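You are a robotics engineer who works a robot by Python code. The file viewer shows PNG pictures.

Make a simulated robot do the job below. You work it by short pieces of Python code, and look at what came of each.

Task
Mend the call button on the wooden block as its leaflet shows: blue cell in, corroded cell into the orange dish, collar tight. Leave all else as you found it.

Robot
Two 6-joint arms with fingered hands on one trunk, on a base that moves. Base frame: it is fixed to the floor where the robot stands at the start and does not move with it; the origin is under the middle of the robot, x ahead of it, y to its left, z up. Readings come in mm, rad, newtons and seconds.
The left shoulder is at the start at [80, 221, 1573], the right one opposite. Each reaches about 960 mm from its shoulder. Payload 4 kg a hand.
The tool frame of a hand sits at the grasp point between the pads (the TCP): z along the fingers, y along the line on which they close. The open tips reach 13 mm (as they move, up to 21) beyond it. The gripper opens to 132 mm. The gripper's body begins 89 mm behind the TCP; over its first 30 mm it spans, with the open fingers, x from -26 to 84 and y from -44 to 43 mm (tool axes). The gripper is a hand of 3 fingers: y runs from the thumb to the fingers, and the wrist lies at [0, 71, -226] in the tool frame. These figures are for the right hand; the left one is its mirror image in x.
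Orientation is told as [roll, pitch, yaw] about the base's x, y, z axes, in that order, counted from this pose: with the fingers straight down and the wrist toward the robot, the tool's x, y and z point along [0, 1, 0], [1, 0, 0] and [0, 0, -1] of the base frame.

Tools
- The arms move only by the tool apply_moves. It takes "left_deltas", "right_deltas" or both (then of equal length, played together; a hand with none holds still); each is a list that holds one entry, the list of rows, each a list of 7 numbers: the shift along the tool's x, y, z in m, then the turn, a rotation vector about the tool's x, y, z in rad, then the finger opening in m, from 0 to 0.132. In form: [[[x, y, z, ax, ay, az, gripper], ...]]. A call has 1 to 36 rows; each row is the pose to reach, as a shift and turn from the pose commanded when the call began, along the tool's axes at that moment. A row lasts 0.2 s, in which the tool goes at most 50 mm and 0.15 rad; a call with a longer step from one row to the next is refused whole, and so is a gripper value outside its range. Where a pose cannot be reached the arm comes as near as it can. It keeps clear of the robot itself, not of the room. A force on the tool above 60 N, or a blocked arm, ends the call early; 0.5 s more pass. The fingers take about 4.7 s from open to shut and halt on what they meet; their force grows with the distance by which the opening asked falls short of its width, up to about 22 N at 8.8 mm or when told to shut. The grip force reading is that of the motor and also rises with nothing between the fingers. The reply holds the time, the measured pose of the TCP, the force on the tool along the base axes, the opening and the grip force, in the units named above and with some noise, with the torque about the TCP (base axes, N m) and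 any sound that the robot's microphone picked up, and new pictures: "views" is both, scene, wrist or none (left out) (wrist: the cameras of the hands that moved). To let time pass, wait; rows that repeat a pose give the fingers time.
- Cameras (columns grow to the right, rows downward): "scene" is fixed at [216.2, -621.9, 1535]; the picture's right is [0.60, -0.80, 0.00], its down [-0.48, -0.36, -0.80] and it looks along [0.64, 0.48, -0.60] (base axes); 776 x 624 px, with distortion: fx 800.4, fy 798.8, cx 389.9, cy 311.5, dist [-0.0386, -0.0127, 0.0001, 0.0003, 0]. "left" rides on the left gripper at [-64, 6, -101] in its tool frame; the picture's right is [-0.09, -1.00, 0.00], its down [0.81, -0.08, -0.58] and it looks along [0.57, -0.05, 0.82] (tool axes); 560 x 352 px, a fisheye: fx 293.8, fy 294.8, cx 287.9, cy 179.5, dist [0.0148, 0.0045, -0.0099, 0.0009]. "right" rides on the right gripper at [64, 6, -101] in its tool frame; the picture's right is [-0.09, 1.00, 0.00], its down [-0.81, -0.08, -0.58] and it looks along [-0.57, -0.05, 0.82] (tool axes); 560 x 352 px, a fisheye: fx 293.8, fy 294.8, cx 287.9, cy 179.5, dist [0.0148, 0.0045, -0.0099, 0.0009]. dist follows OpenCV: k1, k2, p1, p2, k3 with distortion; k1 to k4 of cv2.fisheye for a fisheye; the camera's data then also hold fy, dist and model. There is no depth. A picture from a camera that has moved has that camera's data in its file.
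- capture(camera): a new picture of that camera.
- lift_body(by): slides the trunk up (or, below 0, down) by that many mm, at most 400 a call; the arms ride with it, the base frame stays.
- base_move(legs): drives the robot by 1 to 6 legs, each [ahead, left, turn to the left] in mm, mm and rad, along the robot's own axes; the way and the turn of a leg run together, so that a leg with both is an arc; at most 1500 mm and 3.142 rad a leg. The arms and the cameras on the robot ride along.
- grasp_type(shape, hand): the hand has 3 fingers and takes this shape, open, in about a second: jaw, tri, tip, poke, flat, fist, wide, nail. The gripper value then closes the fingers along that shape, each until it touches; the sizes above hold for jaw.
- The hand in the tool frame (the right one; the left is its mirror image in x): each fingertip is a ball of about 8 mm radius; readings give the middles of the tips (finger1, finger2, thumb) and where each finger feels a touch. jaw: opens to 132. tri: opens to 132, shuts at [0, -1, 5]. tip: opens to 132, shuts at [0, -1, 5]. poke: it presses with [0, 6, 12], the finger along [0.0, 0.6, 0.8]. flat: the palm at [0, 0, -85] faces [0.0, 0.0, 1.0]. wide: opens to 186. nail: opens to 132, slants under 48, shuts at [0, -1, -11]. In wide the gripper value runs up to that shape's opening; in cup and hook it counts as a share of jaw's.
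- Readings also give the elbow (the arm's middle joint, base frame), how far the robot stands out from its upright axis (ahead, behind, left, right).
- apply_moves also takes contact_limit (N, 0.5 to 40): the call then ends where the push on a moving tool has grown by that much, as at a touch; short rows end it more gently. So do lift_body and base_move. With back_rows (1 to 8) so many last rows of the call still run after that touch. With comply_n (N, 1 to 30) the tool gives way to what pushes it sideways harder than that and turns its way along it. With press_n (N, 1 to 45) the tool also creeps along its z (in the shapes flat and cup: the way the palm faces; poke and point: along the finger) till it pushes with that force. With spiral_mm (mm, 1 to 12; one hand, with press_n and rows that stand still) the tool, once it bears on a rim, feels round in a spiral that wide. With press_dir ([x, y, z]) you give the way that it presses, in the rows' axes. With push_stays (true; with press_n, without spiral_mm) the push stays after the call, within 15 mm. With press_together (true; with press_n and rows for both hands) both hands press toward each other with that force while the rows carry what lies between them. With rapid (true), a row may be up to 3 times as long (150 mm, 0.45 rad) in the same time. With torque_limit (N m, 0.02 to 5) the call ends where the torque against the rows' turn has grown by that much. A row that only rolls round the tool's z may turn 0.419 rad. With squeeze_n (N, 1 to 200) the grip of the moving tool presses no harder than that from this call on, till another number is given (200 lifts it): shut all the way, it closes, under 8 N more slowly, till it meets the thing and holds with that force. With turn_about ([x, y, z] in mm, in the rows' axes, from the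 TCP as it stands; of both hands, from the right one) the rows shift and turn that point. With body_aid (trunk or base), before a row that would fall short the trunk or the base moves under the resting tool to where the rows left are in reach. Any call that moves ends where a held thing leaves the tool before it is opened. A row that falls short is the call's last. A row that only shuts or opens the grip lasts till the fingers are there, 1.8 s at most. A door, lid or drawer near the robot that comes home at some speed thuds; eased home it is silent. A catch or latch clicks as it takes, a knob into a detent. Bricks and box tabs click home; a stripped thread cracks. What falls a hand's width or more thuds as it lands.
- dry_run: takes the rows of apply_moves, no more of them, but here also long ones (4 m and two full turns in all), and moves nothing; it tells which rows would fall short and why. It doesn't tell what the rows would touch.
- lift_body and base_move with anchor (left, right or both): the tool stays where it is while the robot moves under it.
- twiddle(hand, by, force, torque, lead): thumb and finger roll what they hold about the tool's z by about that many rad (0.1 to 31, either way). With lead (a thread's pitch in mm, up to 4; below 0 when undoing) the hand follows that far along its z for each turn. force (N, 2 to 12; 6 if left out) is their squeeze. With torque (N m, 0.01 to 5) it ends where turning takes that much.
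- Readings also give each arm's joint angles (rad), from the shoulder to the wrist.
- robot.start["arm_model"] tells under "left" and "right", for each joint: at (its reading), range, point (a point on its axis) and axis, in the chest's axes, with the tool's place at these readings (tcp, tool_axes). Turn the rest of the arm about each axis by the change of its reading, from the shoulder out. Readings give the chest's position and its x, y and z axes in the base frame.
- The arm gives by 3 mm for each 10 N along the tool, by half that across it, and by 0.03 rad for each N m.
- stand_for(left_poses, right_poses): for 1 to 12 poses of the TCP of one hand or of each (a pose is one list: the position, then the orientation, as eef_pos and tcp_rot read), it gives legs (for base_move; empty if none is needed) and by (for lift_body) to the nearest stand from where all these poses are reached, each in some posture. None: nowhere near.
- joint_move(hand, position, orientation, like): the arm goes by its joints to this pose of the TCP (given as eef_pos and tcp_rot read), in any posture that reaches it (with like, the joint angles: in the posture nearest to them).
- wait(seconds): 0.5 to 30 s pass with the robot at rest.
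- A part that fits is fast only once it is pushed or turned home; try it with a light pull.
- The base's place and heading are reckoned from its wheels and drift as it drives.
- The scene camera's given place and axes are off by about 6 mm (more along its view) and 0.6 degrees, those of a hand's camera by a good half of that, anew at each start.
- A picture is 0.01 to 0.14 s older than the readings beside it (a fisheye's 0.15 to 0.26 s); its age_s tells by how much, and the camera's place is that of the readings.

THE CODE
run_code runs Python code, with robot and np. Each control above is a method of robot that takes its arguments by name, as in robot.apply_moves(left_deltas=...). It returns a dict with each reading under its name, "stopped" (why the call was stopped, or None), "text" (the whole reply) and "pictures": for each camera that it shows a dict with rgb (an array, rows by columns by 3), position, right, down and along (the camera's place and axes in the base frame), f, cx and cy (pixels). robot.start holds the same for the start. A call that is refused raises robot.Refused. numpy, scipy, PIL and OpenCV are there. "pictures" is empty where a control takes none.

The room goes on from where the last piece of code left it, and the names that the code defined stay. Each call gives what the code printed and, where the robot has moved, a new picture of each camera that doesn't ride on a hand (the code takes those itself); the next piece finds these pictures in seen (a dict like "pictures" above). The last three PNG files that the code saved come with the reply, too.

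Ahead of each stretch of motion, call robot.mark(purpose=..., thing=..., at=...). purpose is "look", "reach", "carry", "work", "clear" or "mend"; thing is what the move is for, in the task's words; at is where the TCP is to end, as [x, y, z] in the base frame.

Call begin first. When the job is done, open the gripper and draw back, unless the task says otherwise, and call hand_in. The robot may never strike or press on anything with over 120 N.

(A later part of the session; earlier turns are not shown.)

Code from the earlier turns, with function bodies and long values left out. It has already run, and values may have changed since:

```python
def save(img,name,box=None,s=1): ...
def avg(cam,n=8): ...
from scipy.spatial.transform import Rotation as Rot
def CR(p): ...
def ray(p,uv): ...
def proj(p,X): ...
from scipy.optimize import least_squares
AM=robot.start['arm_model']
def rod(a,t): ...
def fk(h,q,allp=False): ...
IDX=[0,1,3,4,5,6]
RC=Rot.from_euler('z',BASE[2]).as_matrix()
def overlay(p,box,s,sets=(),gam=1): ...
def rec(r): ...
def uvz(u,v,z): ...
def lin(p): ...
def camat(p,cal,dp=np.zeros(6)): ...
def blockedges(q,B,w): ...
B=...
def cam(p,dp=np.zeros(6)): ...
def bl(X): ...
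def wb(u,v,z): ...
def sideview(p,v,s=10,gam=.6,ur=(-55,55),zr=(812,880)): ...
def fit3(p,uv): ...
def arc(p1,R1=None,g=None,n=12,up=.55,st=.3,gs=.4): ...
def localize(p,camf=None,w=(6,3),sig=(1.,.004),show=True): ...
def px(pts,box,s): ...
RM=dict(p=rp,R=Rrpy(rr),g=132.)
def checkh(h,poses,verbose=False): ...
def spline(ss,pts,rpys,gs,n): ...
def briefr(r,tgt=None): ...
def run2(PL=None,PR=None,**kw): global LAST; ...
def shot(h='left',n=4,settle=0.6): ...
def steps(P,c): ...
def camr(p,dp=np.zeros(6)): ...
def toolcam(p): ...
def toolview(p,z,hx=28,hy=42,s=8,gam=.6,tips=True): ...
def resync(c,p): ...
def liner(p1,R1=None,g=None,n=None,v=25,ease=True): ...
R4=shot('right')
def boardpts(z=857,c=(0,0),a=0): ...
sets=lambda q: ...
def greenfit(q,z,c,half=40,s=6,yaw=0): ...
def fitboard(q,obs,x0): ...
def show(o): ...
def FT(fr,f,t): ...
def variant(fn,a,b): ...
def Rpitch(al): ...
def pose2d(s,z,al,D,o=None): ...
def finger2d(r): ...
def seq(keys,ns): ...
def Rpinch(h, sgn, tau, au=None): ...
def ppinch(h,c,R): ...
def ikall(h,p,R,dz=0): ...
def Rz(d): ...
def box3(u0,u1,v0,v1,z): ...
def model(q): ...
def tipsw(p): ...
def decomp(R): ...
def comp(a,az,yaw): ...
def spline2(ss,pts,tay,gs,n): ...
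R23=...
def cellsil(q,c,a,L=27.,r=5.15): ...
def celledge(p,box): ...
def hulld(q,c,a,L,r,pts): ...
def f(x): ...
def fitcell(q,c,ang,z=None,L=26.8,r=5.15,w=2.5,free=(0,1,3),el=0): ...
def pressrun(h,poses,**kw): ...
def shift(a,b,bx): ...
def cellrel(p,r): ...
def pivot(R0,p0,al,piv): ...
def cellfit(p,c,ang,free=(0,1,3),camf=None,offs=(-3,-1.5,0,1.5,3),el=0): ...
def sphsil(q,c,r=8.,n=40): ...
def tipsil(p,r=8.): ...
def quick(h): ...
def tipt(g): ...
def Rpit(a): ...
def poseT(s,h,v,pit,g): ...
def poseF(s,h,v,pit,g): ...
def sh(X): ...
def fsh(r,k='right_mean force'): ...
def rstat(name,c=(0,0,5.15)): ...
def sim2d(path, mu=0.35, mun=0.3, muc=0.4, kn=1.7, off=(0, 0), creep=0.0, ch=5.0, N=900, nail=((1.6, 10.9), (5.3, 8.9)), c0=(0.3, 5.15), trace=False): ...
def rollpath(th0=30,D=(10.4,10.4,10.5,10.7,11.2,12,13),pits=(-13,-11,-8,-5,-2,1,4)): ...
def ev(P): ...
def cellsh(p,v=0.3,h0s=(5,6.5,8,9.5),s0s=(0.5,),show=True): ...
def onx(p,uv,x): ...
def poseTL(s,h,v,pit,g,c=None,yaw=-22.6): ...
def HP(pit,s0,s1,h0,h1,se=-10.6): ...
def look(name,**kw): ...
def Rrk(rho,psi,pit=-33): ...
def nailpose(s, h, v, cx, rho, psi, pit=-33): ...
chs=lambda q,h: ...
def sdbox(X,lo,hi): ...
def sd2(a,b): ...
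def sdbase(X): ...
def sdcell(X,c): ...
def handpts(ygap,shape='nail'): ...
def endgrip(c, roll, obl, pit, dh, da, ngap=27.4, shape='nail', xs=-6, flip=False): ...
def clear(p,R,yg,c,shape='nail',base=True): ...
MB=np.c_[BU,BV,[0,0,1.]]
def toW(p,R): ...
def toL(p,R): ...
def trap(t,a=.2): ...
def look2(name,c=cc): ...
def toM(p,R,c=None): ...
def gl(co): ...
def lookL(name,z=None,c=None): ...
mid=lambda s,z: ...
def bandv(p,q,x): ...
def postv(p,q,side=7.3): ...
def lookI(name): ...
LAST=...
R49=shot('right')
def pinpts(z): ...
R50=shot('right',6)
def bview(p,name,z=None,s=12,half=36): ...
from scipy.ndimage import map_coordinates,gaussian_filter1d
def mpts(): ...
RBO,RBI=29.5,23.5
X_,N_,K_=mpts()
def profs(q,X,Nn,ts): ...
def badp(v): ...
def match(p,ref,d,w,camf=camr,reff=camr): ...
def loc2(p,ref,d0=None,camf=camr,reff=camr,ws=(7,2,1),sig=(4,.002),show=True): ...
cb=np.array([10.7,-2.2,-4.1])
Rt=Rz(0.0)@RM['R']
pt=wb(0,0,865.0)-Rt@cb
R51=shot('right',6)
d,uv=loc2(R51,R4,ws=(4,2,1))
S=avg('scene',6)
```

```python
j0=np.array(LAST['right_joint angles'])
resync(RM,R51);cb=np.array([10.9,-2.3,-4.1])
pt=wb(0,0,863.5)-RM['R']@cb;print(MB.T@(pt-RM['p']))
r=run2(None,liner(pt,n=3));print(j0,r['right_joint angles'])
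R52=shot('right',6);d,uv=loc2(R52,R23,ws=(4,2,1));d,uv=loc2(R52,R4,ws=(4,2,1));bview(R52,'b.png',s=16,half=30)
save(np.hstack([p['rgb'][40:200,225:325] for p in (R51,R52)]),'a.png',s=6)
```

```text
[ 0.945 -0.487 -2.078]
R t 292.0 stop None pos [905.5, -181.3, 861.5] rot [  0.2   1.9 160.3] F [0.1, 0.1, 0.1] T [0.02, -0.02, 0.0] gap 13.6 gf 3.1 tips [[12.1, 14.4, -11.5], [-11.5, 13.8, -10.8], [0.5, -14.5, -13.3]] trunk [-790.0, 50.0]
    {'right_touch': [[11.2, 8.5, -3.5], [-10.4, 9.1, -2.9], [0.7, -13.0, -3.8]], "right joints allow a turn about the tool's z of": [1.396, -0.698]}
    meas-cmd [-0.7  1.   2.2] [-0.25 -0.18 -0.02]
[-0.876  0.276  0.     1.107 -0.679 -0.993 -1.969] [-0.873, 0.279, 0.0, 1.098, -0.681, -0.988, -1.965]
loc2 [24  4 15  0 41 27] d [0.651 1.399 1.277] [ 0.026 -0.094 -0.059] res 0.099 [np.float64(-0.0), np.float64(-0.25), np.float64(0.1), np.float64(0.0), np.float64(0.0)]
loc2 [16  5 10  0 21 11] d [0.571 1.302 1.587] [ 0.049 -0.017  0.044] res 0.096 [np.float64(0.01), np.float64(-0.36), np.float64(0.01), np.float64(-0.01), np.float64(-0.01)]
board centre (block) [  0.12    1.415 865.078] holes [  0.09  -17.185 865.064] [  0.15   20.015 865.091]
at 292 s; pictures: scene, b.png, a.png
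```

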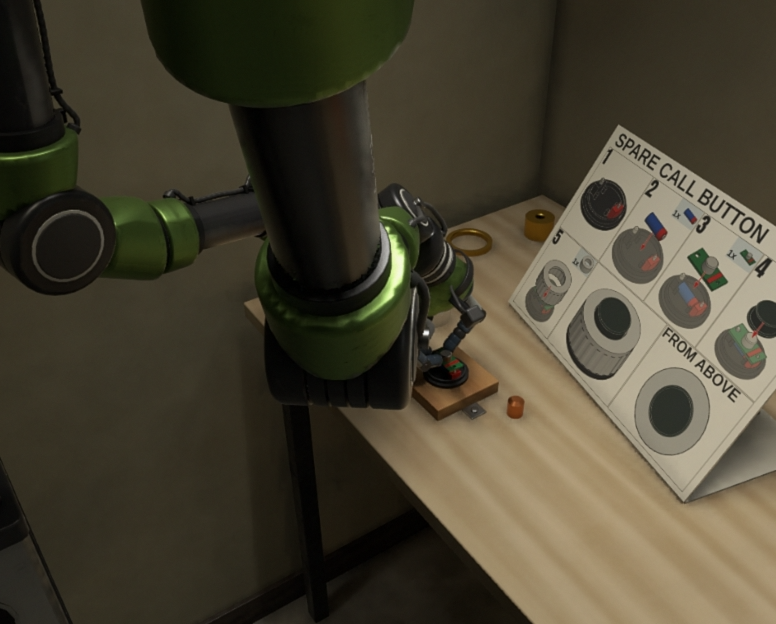

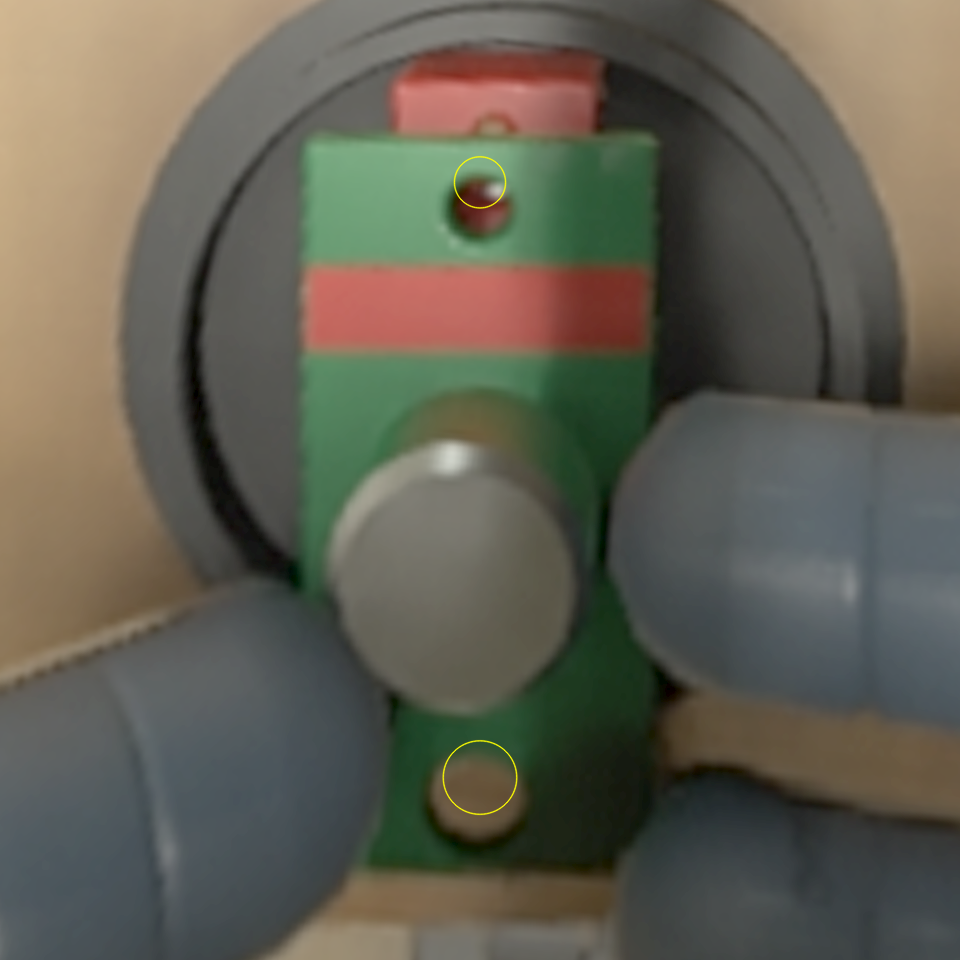

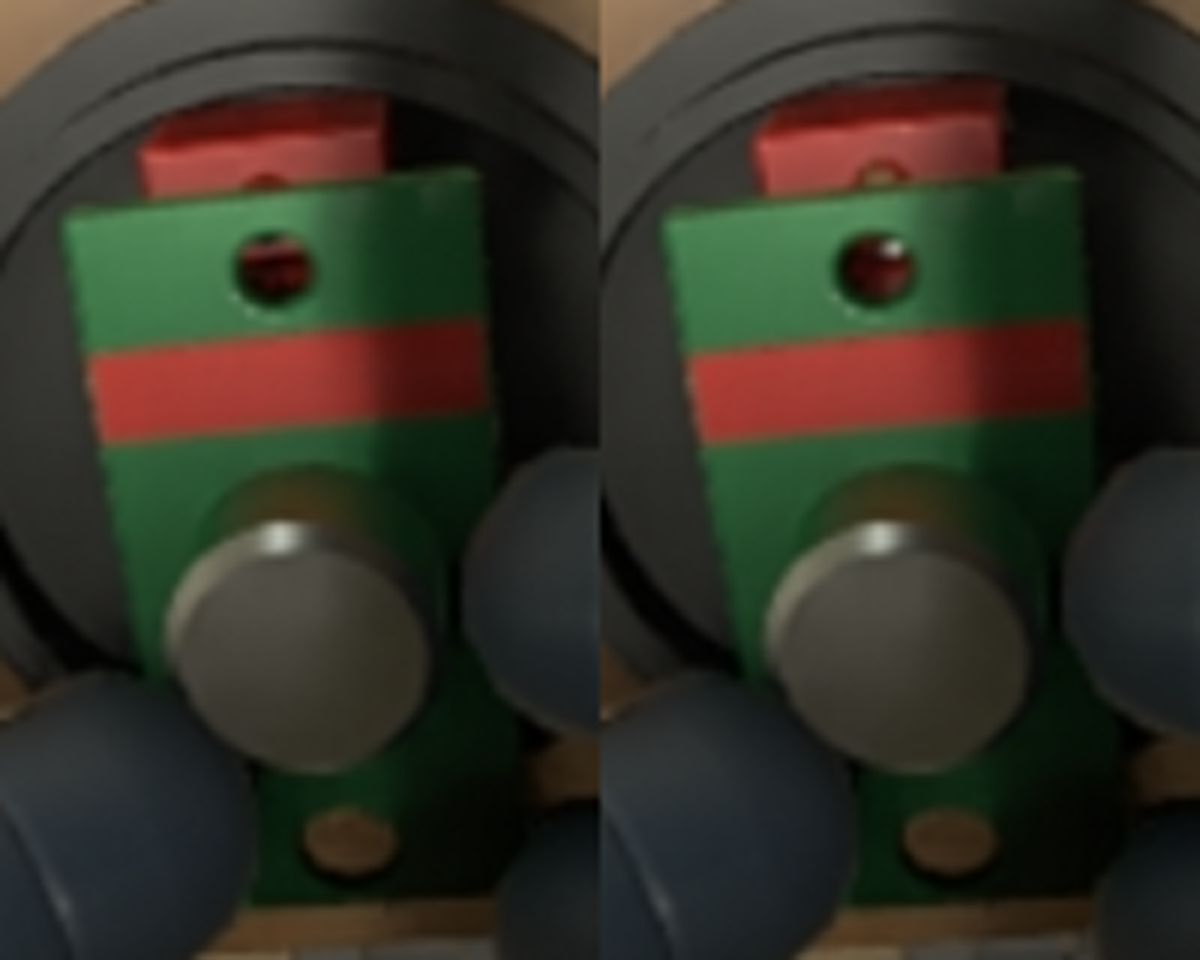

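```python
def jac(h,q):
    T0,R0=fk(h,q);J=[]
    for i in IDX:
        q2=np.array(q,float);q2[i]+=1e-5;T,R=fk(h,q2)
        J.append(np.r_[MB.T@RC@(T-T0)/1e-5/1000,MB.T@RC@Rot.from_matrix(R@R0.T).as_rotvec()/1e-5])
    return np.array(J).T
q=np.array(LAST['right_joint angles']);T0,R0=fk('right',q)
def jac(h,q):
    m=AM[h];R=np.eye(3);t=np.zeros(3);A=[]
    for i in range(7):
        a=np.array(m['axis'][i],float);a/=np.linalg.norm(a);p=np.array(m['point'][i])
        if i==2: continue
        A.append((R@a,R@p+t));Ri=rod(a,q[i]-m['at'][i]);t=t+R@(p-Ri@p);R=R@Ri
    T=R@np.array(m['tcp'])+t
    return np.array([np.r_[MB.T@RC@np.cross(a,T-p)/1000,MB.T@RC@a] for a,p in A]).T
J=jac('right',q);print(J);Ji=np.linalg.inv(J)
for nm,v in (('carry end',(-0.03,1,0,0,0,1.3)),('cmd1',(3.2,3.3,-2.3,0,0,0)),('act1',(2.2,3.95,-1.75,0,0,3.5)),('cmd2',(.945,-.487,-2.08,0,0,0)),('act2',(1.07,.93,-.5,0,0,0)),('down',(0,0,-1,0,0,0)),('+u',(1,0,0,0,0,0)),('-v',(0,-1,0,0,0,0))): print(nm,Ji@v)
```

```text
code166:12: RuntimeWarning: invalid value encountered in divide
  a=np.array(m['axis'][i],float);a/=np.linalg.norm(a);p=np.array(m['point'][i])
[[ 0.365  0.422  0.203 -0.17   0.088  0.001]
 [-0.372  0.527  0.254  0.122  0.201  0.091]
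 [ 0.001  0.518  0.378 -0.061  0.031  0.   ]
 [ 0.002  0.78   0.78   0.615  0.681  0.671]
 [ 0.    -0.626 -0.626  0.765 -0.392 -0.005]
 [-1.     0.001  0.001 -0.191  0.619 -0.741]]
carry end [-1.25   2.222 -3.168 -0.376  0.768  0.669]
cmd1 [  0.911  17.297 -31.687  -5.691  11.743  10.02 ]
act1 [ -1.253  15.637 -27.639  -4.282  10.717   7.002]
cmd2 [  2.219   2.815 -10.355  -2.441   7.229   3.659]
act2 [ 0.537  5.068 -8.755 -1.364  3.197  2.29 ]
down [-0.003  1.02  -4.5   -1.446  2.702  2.627]
+u [ 1.666  2.046 -2.923  0.152  1.71  -0.86 ]
-v [ 1.337 -2.547  3.631  0.865 -0.017 -2.039]
at 292 s; pictures: none, as the robot has not moved
```

```python
resync(RM,R52)
pt=RM['p']+MB@[-0.1,-1.3,-3.3]
r=run2(None,liner(pt,n=4));print(r['right_joint angles'])
R53=shot('right',6);d,uv=loc2(R53,R23,ws=(4,2,1));d,uv=loc2(R53,R4,ws=(4,2,1));bview(R53,'b.png',s=16,half=30)
save(np.hstack([p['rgb'][40:200,225:325] for p in (R52,R53)]),'a.png',s=6)
```

```text
R t 292.8 stop None pos [905.8, -180.6, 859.3] rot [ -0.1   2.2 160.4] F [0.2, 0.8, 4.9] T [0.01, -0.01, 0.0] gap 14.0 gf 3.5 tips [[12.1, 14.4, -11.5], [-11.5, 13.8, -10.8], [0.5, -14.5, -13.3]] trunk [-790.0, 50.0]
    {'right_touch': [[11.5, 7.9, -6.1], [-10.9, 9.0, -5.3], [-0.1, -13.4, -3.7]], "right joints allow a turn about the tool's z of": [1.396, -0.698]}
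    meas-cmd [-0.4  1.6  1.7] [-0.11 -0.47  0.06]
[-0.873, 0.279, 0.0, 1.094, -0.684, -0.983, -1.963]
loc2 [23  8 14  1 41 26] d [1.261 0.127 1.575] [ 0.126 -0.138 -0.016] res 0.098 [np.float64(0.0), np.float64(-0.1), np.float64(0.11), np.float64(-0.09), np.float64(-0.0), np.float64(-0.04)]
loc2 [15  3 11  1 20 12] d [1.251 0.077 1.632] [ 0.034 -0.04   0.057] res 0.098 [np.float64(0.0), np.float64(-0.72), np.float64(-0.02), np.float64(-0.2), np.float64(-0.0), np.float64(0.05)]
board centre (block) [  1.186   0.6   863.412] holes [  1.174 -17.999 863.401] [  1.198  19.2   863.423]
at 293 s; pictures: scene, b.png, a.png
```

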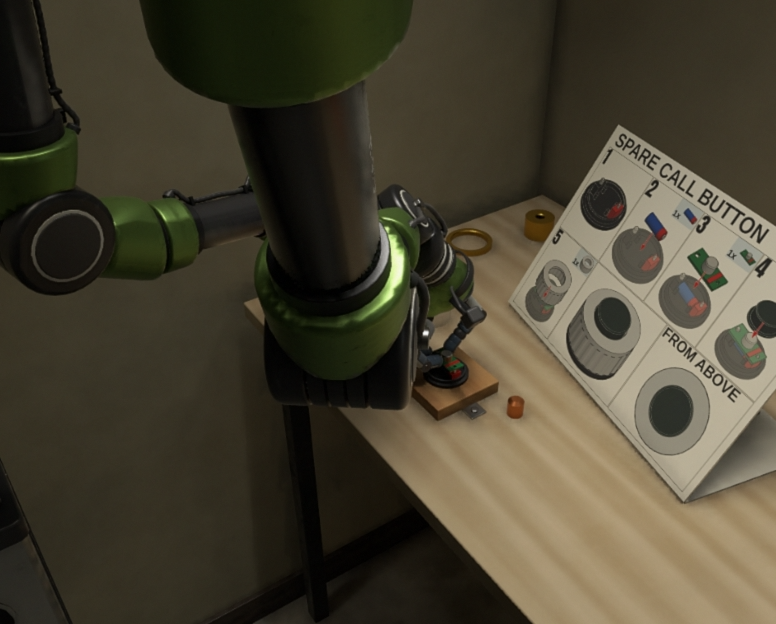

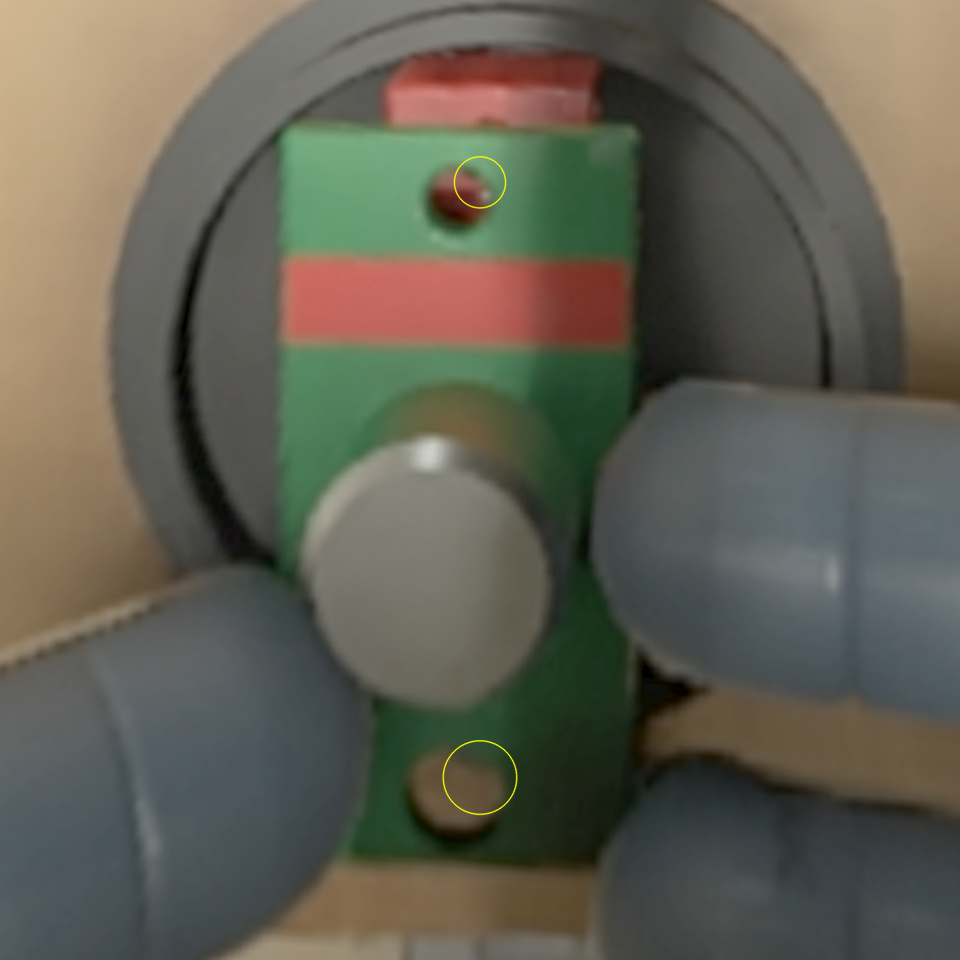

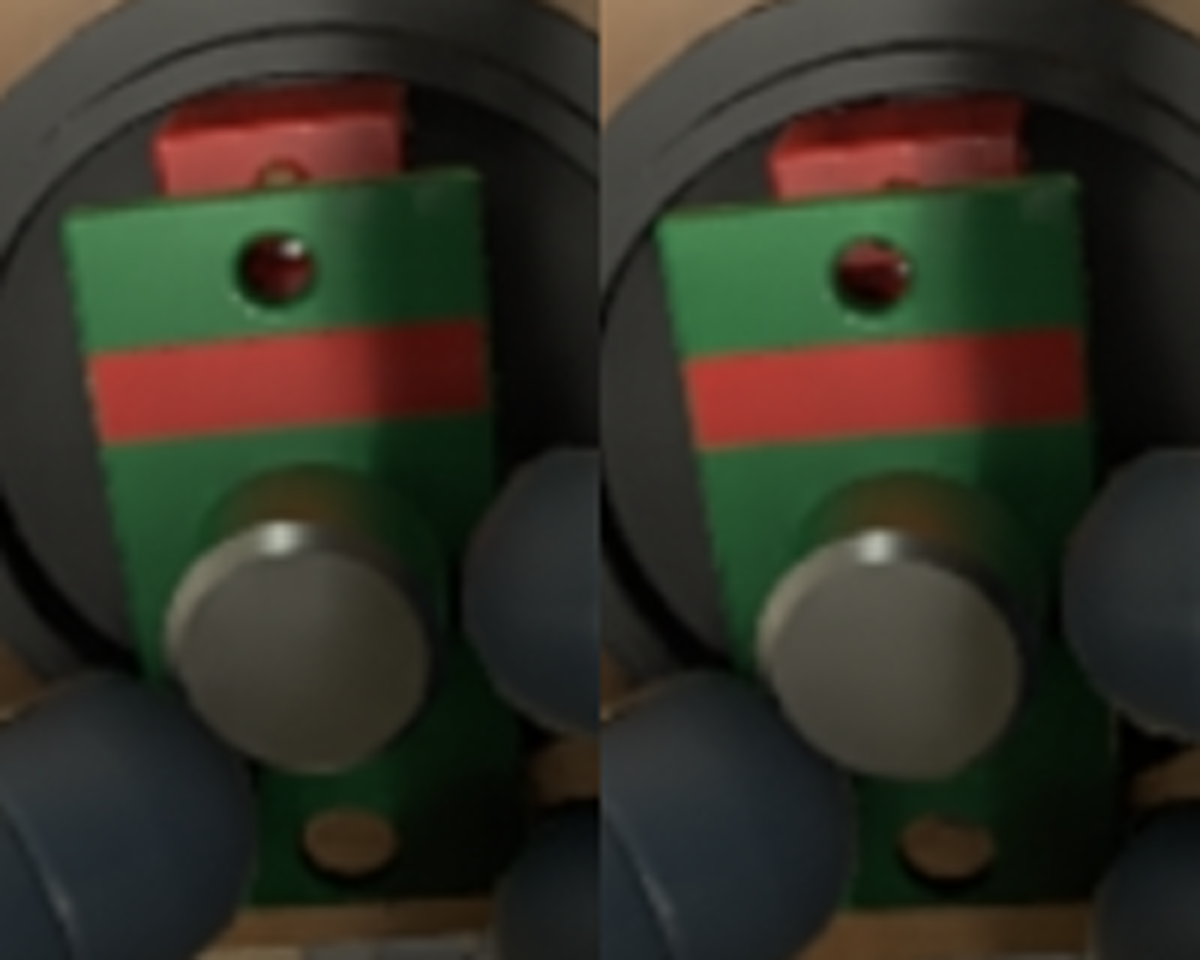

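```python
robot.mark(purpose='work',thing='green board onto its two pins',at=[905.5,-182.5,854.0])
pt=RM['p']+MB@[-1.2,-0.4,0.2]
r=run2(None,liner(pt,n=4));print(r['right_joint angles'])
R54=shot('right',6);d,uv=loc2(R54,R4,ws=(4,2,1));cb=np.array([10.9,-2.3,-4.9]);bview(R54,'b.png',s=16,half=30)
save(np.hstack([p['rgb'][40:200,225:325] for p in (R53,R54)]),'a.png',s=6)
```

```text
R t 293.7 stop None pos [905.4, -180.8, 859.1] rot [ -0.1   2.2 160.4] F [0.2, 0.3, 5.3] T [-0.02, -0.01, -0.01] gap 14.6 gf 3.0 tips [[12.1, 14.4, -11.5], [-11.5, 13.8, -10.8], [0.5, -14.5, -13.3]] trunk [-790.0, 50.0]
    {'right_touch': [[11.6, 8.7, -6.0], [-11.0, 8.6, -6.7], [0.8, -12.2, -3.7]], "right joints allow a turn about the tool's z of": [1.396, -0.698]}
    meas-cmd [0.4 1.4 1.3] [-0.11 -0.47  0.06]
[-0.873, 0.276, 0.0, 1.098, -0.684, -0.983, -1.963]
loc2 [15  6 11  1 21 11] d [ 2.366 -0.202  1.278] [ 0.135 -0.082  0.084] res 0.097 [np.float64(0.01), np.float64(-0.25), np.float64(0.1), np.float64(-0.28), np.float64(0.0), np.float64(0.0)]
board centre (block) [  1.112   0.294 864.037] holes [  1.109 -18.306 863.99 ] [  1.114  18.894 864.083]
at 294 s; pictures: scene, b.png, a.png
```

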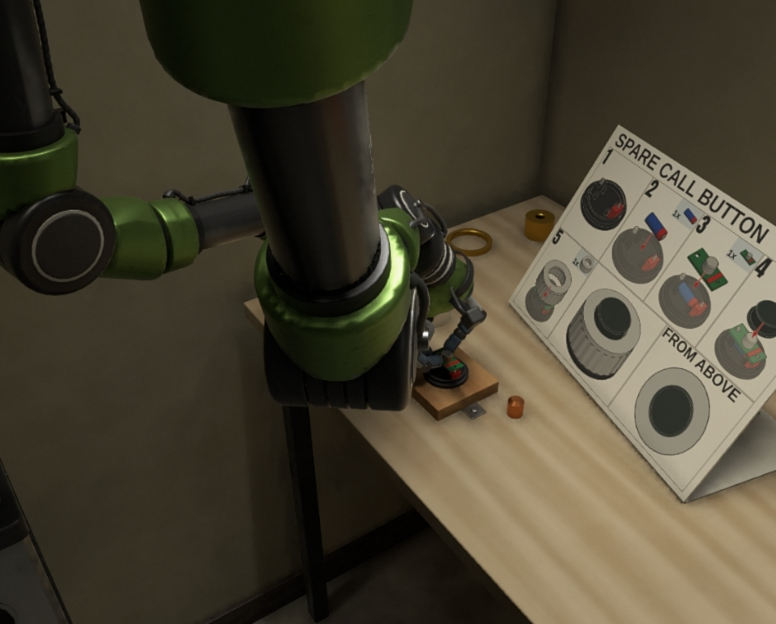

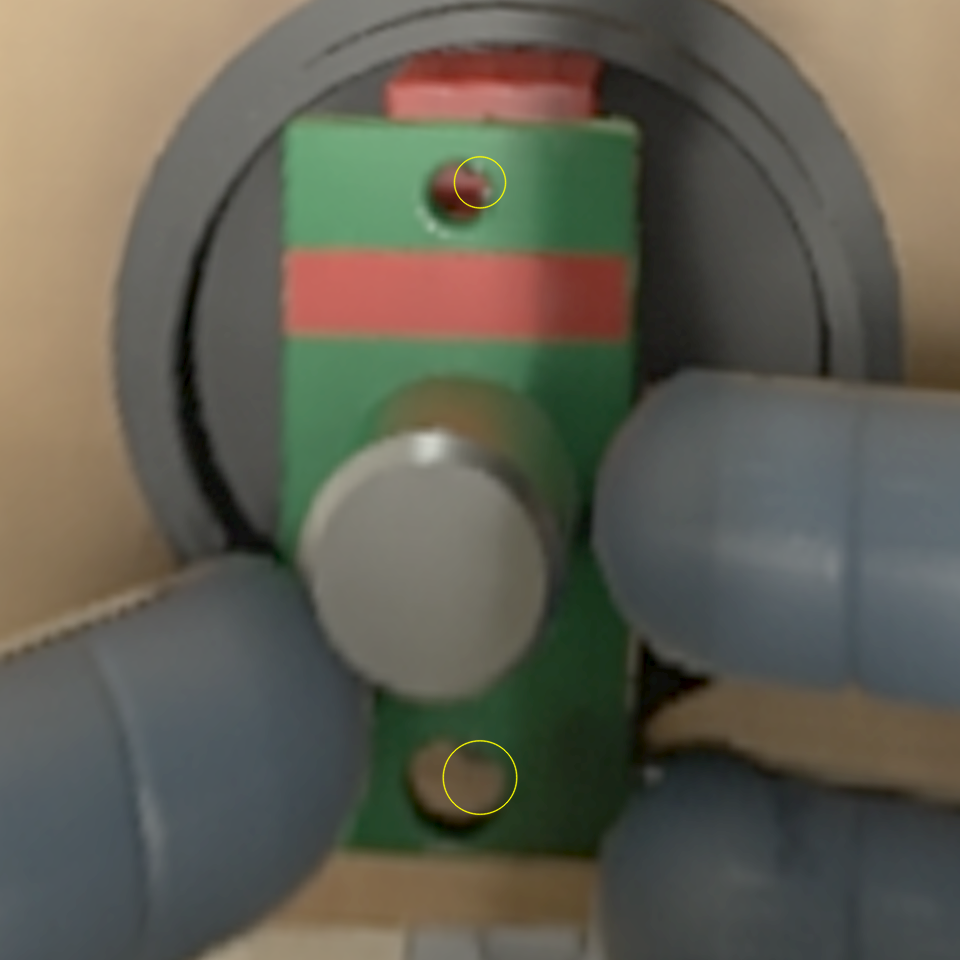

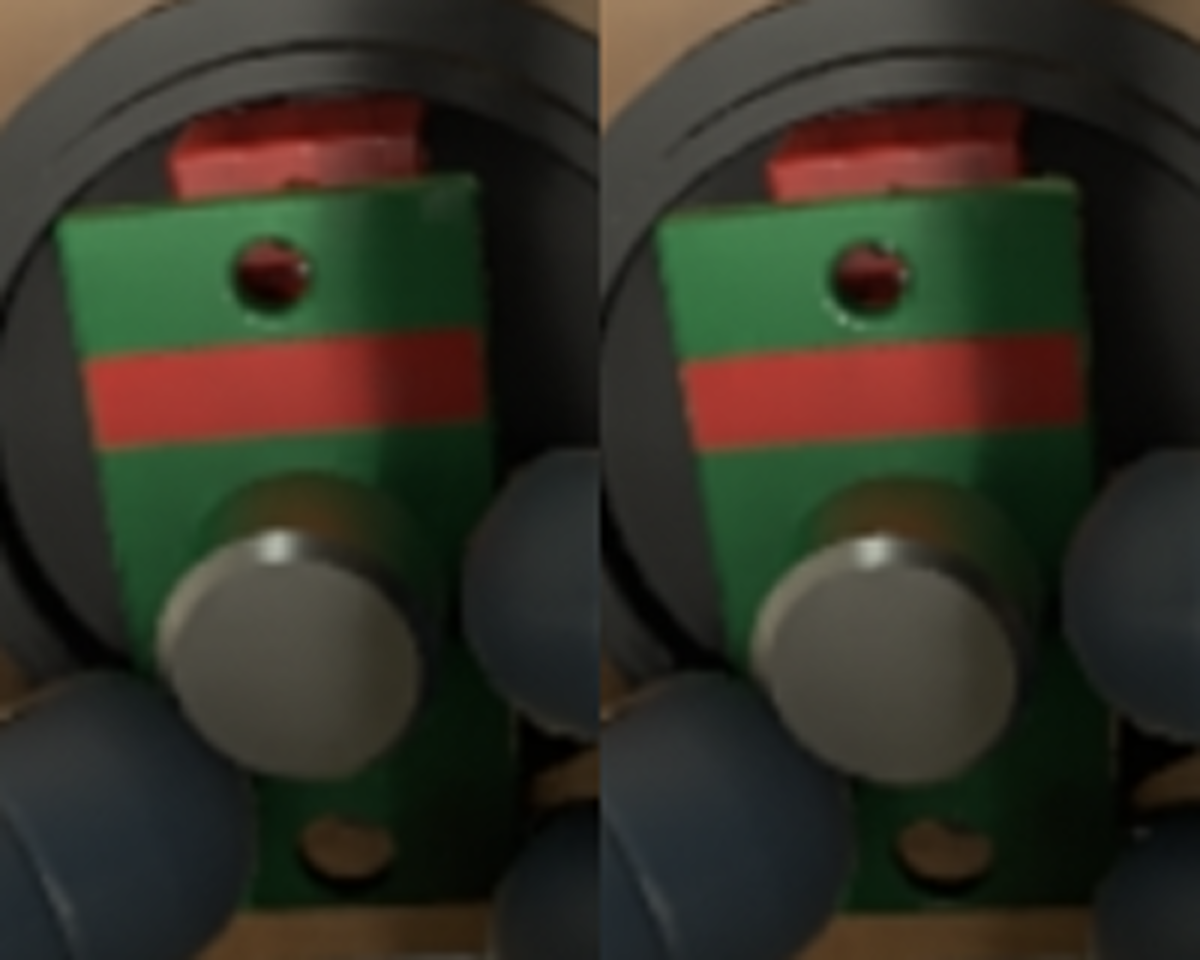

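```python
pt=RM['p']+MB@[-1.4,-0.1,0.5]
r=run2(None,liner(pt,n=4));print(r['right_joint angles'])
R55=shot('right',6);d,uv=loc2(R55,R4,d0=R54['d'],ws=(4,2,1));bview(R55,'b.png',s=16,half=30)
save(np.hstack([p['rgb'][40:200,225:325] for p in (R54,R55)]),'a.png',s=6)
```

```text
R t 294.6 stop None pos [905.0, -182.3, 858.8] rot [ -0.1   2.2 160.4] F [2.4, -0.3, 4.9] T [-0.01, -0.01, 0.04] gap 14.6 gf 2.5 tips [[12.1, 14.4, -11.5], [-11.5, 13.8, -10.8], [0.5, -16.0, -12.6]] trunk [-790.0, 50.0]
    {'right_touch': [[12.2, 8.5, -5.7], [-11.6, 7.2, -5.5], [0.2, -12.8, -5.5]], "right joints allow a turn about the tool's z of": [1.396, -0.698]}
    meas-cmd [ 1.4 -0.5  0.5] [-0.11 -0.47  0.06]
[-0.874, 0.274, 0.0, 1.1, -0.684, -0.984, -1.962]
loc2 [13  3 12  2 21  9] d [ 3.014 -0.556  0.527] [ 0.042 -0.081 -0.009] res 0.094 [np.float64(0.01), np.float64(-0.52), np.float64(0.06), np.float64(-0.19), np.float64(-0.0), np.float64(0.07)]
board centre (block) [  0.419   0.077 863.804] holes [  0.386 -18.523 863.786] [  0.452  18.677 863.822]
at 295 s; pictures: scene, b.png, a.png
```

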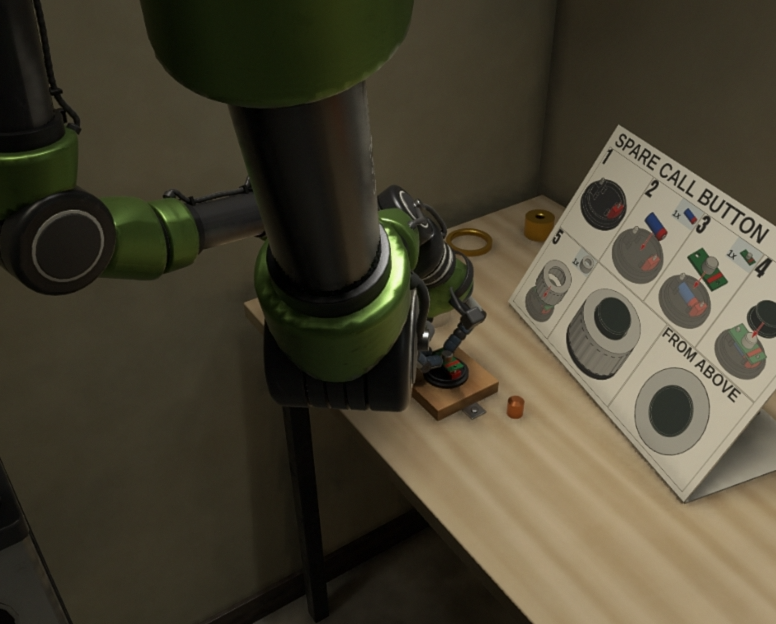

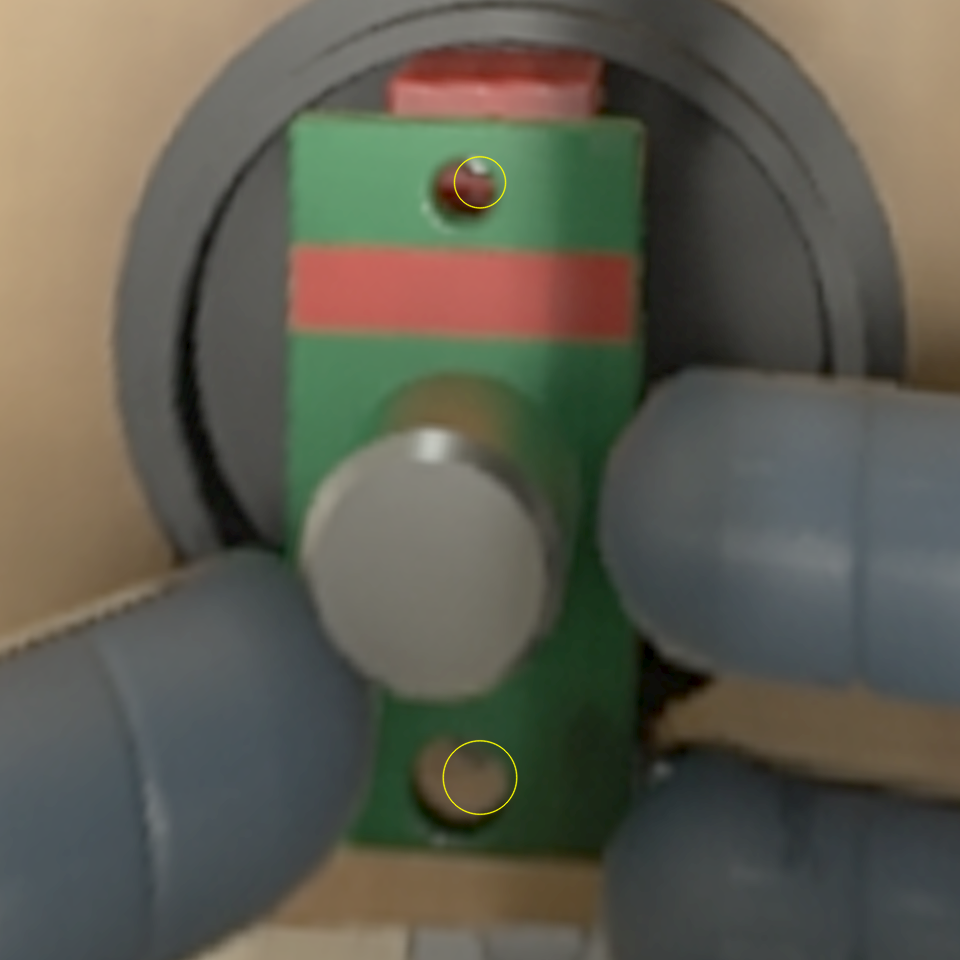

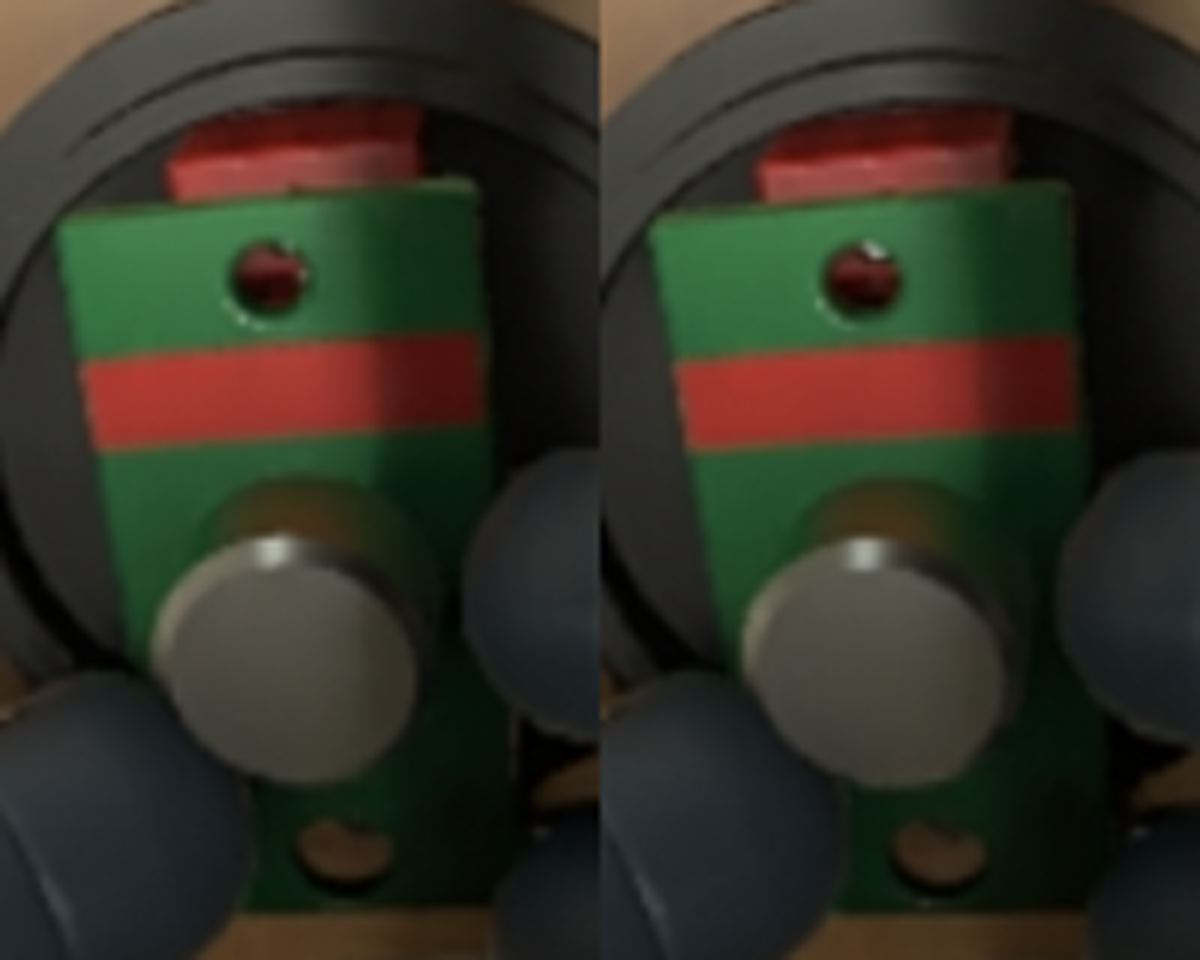

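```python
pt=RM['p']+MB@[0,0,0.8]
r=run2(None,liner(pt,n=2)+[(pt,RM['R'],RM['g'])]*2);print(r['right_joint angles'])
R56=shot('right',6);d,uv=loc2(R56,R4,d0=R55['d'],ws=(4,2,1));bview(R56,'b.png',s=16,half=30)
save(np.hstack([p['rgb'][40:200,225:325] for p in (R55,R56)]),'a.png',s=6)
S=avg('scene',6);save(S['rgb'],'c.png',box=(410,335,490,405),s=12)
```

```text
R t 295.7 stop None pos [903.3, -182.9, 858.6] rot [  0.1   2.1 160.4] F [1.5, 0.1, -0.3] T [0.0, -0.01, 0.0] gap 12.8 gf 2.7 tips [[12.1, 12.8, -11.6], [-11.5, 13.8, -10.8], [-0.4, -15.7, -12.4]] trunk [-790.0, 50.0]
    {'right_mean force': [1.72, -0.51, 0.6], 'right_touch': [None, None, [2.0, -12.8, -3.3]], "right joints allow a turn about the tool's z of": [1.396, -0.698]}
    meas-cmd [-0.3 -1.1 -0.5] [-0.18 -0.32 -0.  ]
[-0.874, 0.271, 0.0, 1.103, -0.684, -0.984, -1.962]
loc2 [14  9 11  5 24 11] d [ 0.931 -1.469 -1.832] [ 0.103 -0.083 -0.187] res 0.114 [np.float64(-0.01), np.float64(-0.19), np.float64(0.11), np.float64(-0.21), np.float64(-0.01), np.float64(-0.02)]
board centre (block) [ -1.282  -1.481 862.233] holes [ -1.373 -20.081 862.196] [ -1.191  17.119 862.269]
at 296 s; pictures: scene, b.png, a.png, c.png
```

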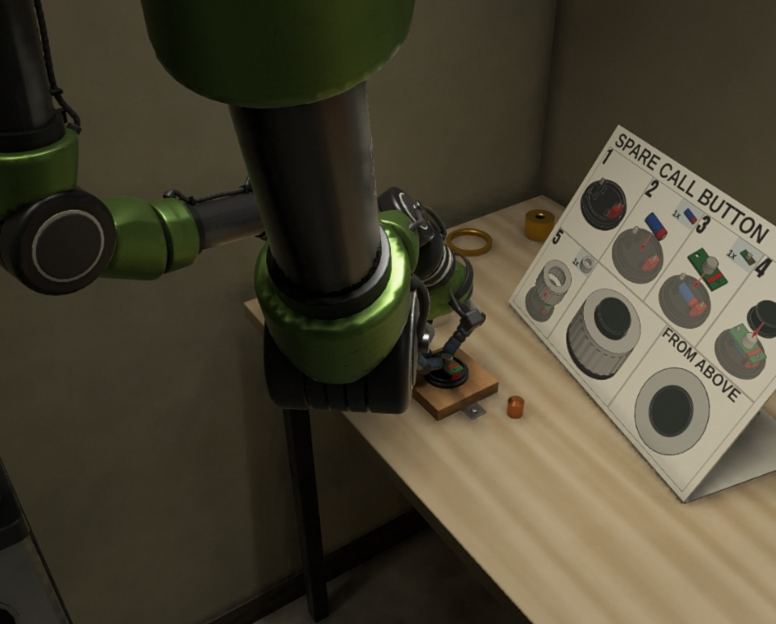

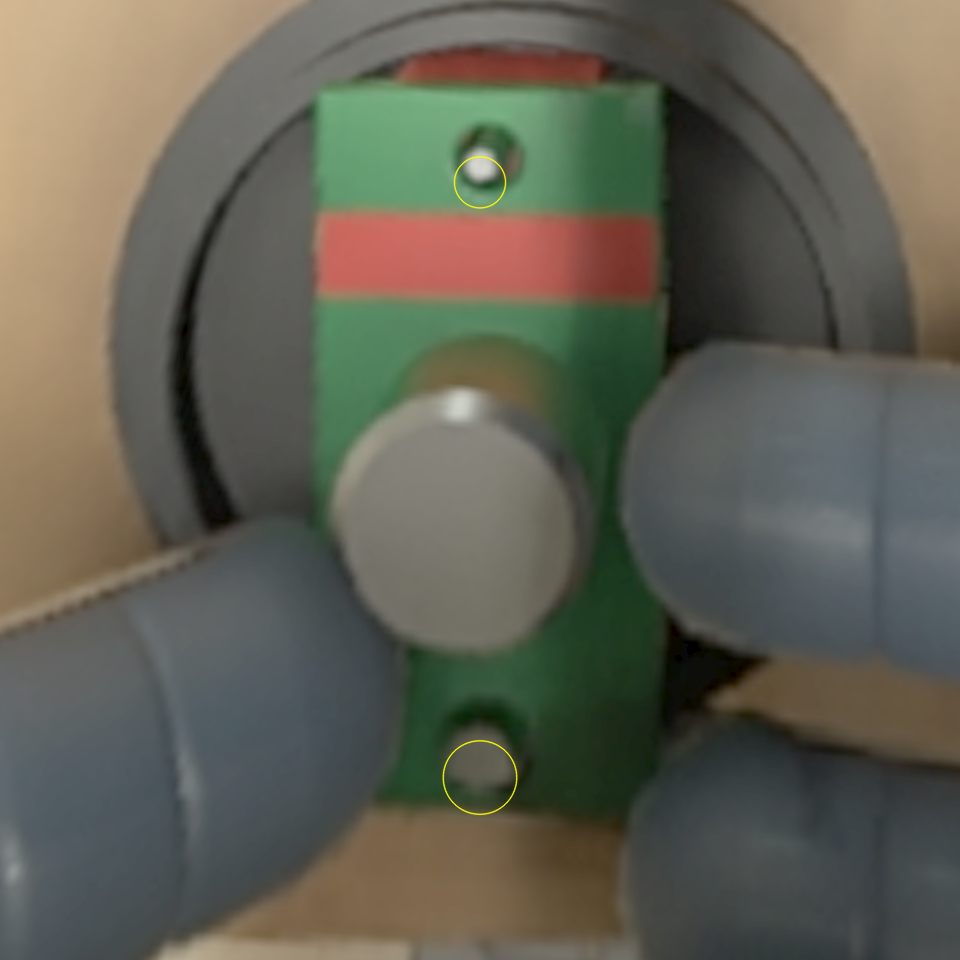

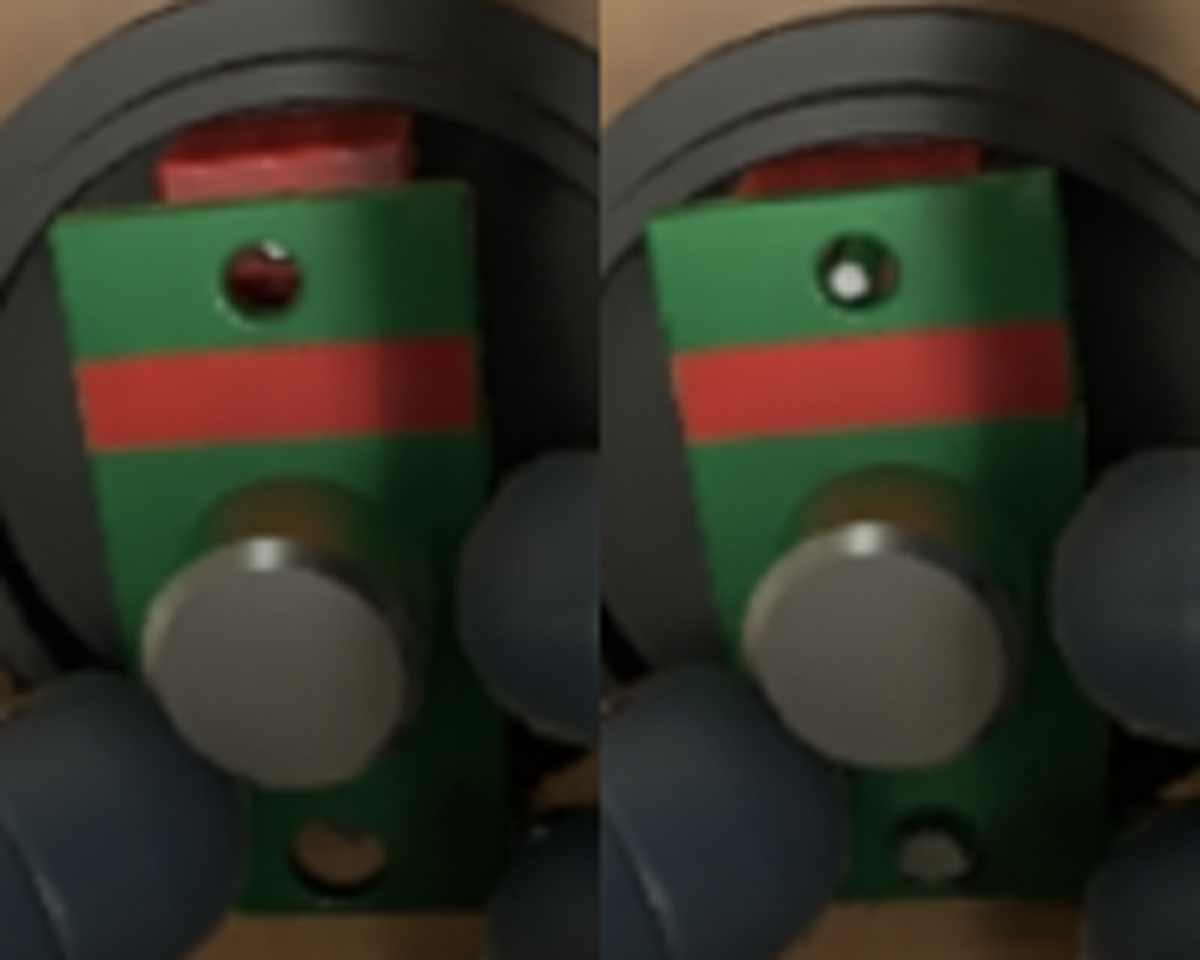

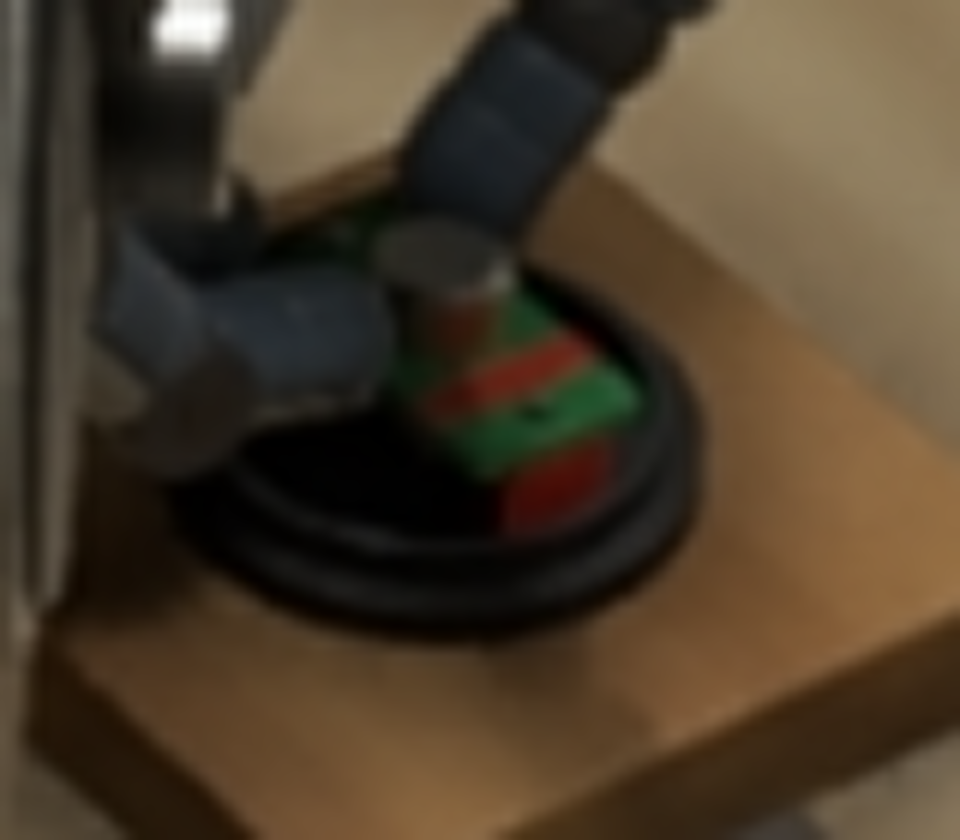

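```python
pt=RM['p']+MB@[1.6,0.8,-5.0]
r=run2(None,liner(pt,n=5)+[(pt,RM['R'],RM['g'])]*2);print(r['right_joint angles'])
cb=np.array([10.9,-2.6,-4.1])
R57=shot('right',6);d,uv=loc2(R57,R4,d0=R56['d'],ws=(4,2,1));bview(R57,'b.png',s=16,half=30)
save(np.hstack([p['rgb'][40:200,225:325] for p in (R56,R57)]),'a.png',s=6)
S=avg('scene',6);save(S['rgb'],'c.png',box=(410,335,490,405),s=12)
```

```text
R t 297.2 stop None pos [903.8, -182.6, 855.5] rot [ -0.1   2.1 160.3] F [-1.8, -2.4, 4.3] T [-0.02, -0.02, -0.02] gap 13.5 gf 2.5 tips [[11.7, 14.2, -11.3], [-11.5, 13.8, -10.8], [0.2, -15.0, -12.4]] trunk [-790.0, 50.0]
    {'right_mean force': [-1.66, -1.45, 5.11], 'right_touch': [[9.9, 8.1, -3.9], [-9.8, 9.2, -3.8], [1.4, -13.5, -3.8]], "right joints allow a turn about the tool's z of": [1.396, -0.698]}
    meas-cmd [-1.6 -1.   1.4] [-0.03 -0.43 -0.05]
[-0.873, 0.279, 0.0, 1.08, -0.689, -0.974, -1.951]
loc2 [13  9 11  3 24 10] d [ 0.225 -1.163  0.617] [ 0.109 -0.075 -0.024] res 0.091 [np.float64(-0.0), np.float64(-0.17), np.float64(0.03), np.float64(-0.41), np.float64(0.0), np.float64(-0.01)]
board centre (block) [ -0.093  -0.619 858.891] holes [ -0.131 -19.219 858.853] [ -0.055  17.981 858.929]
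at 297 s; pictures: scene, b.png, a.png, c.png
```

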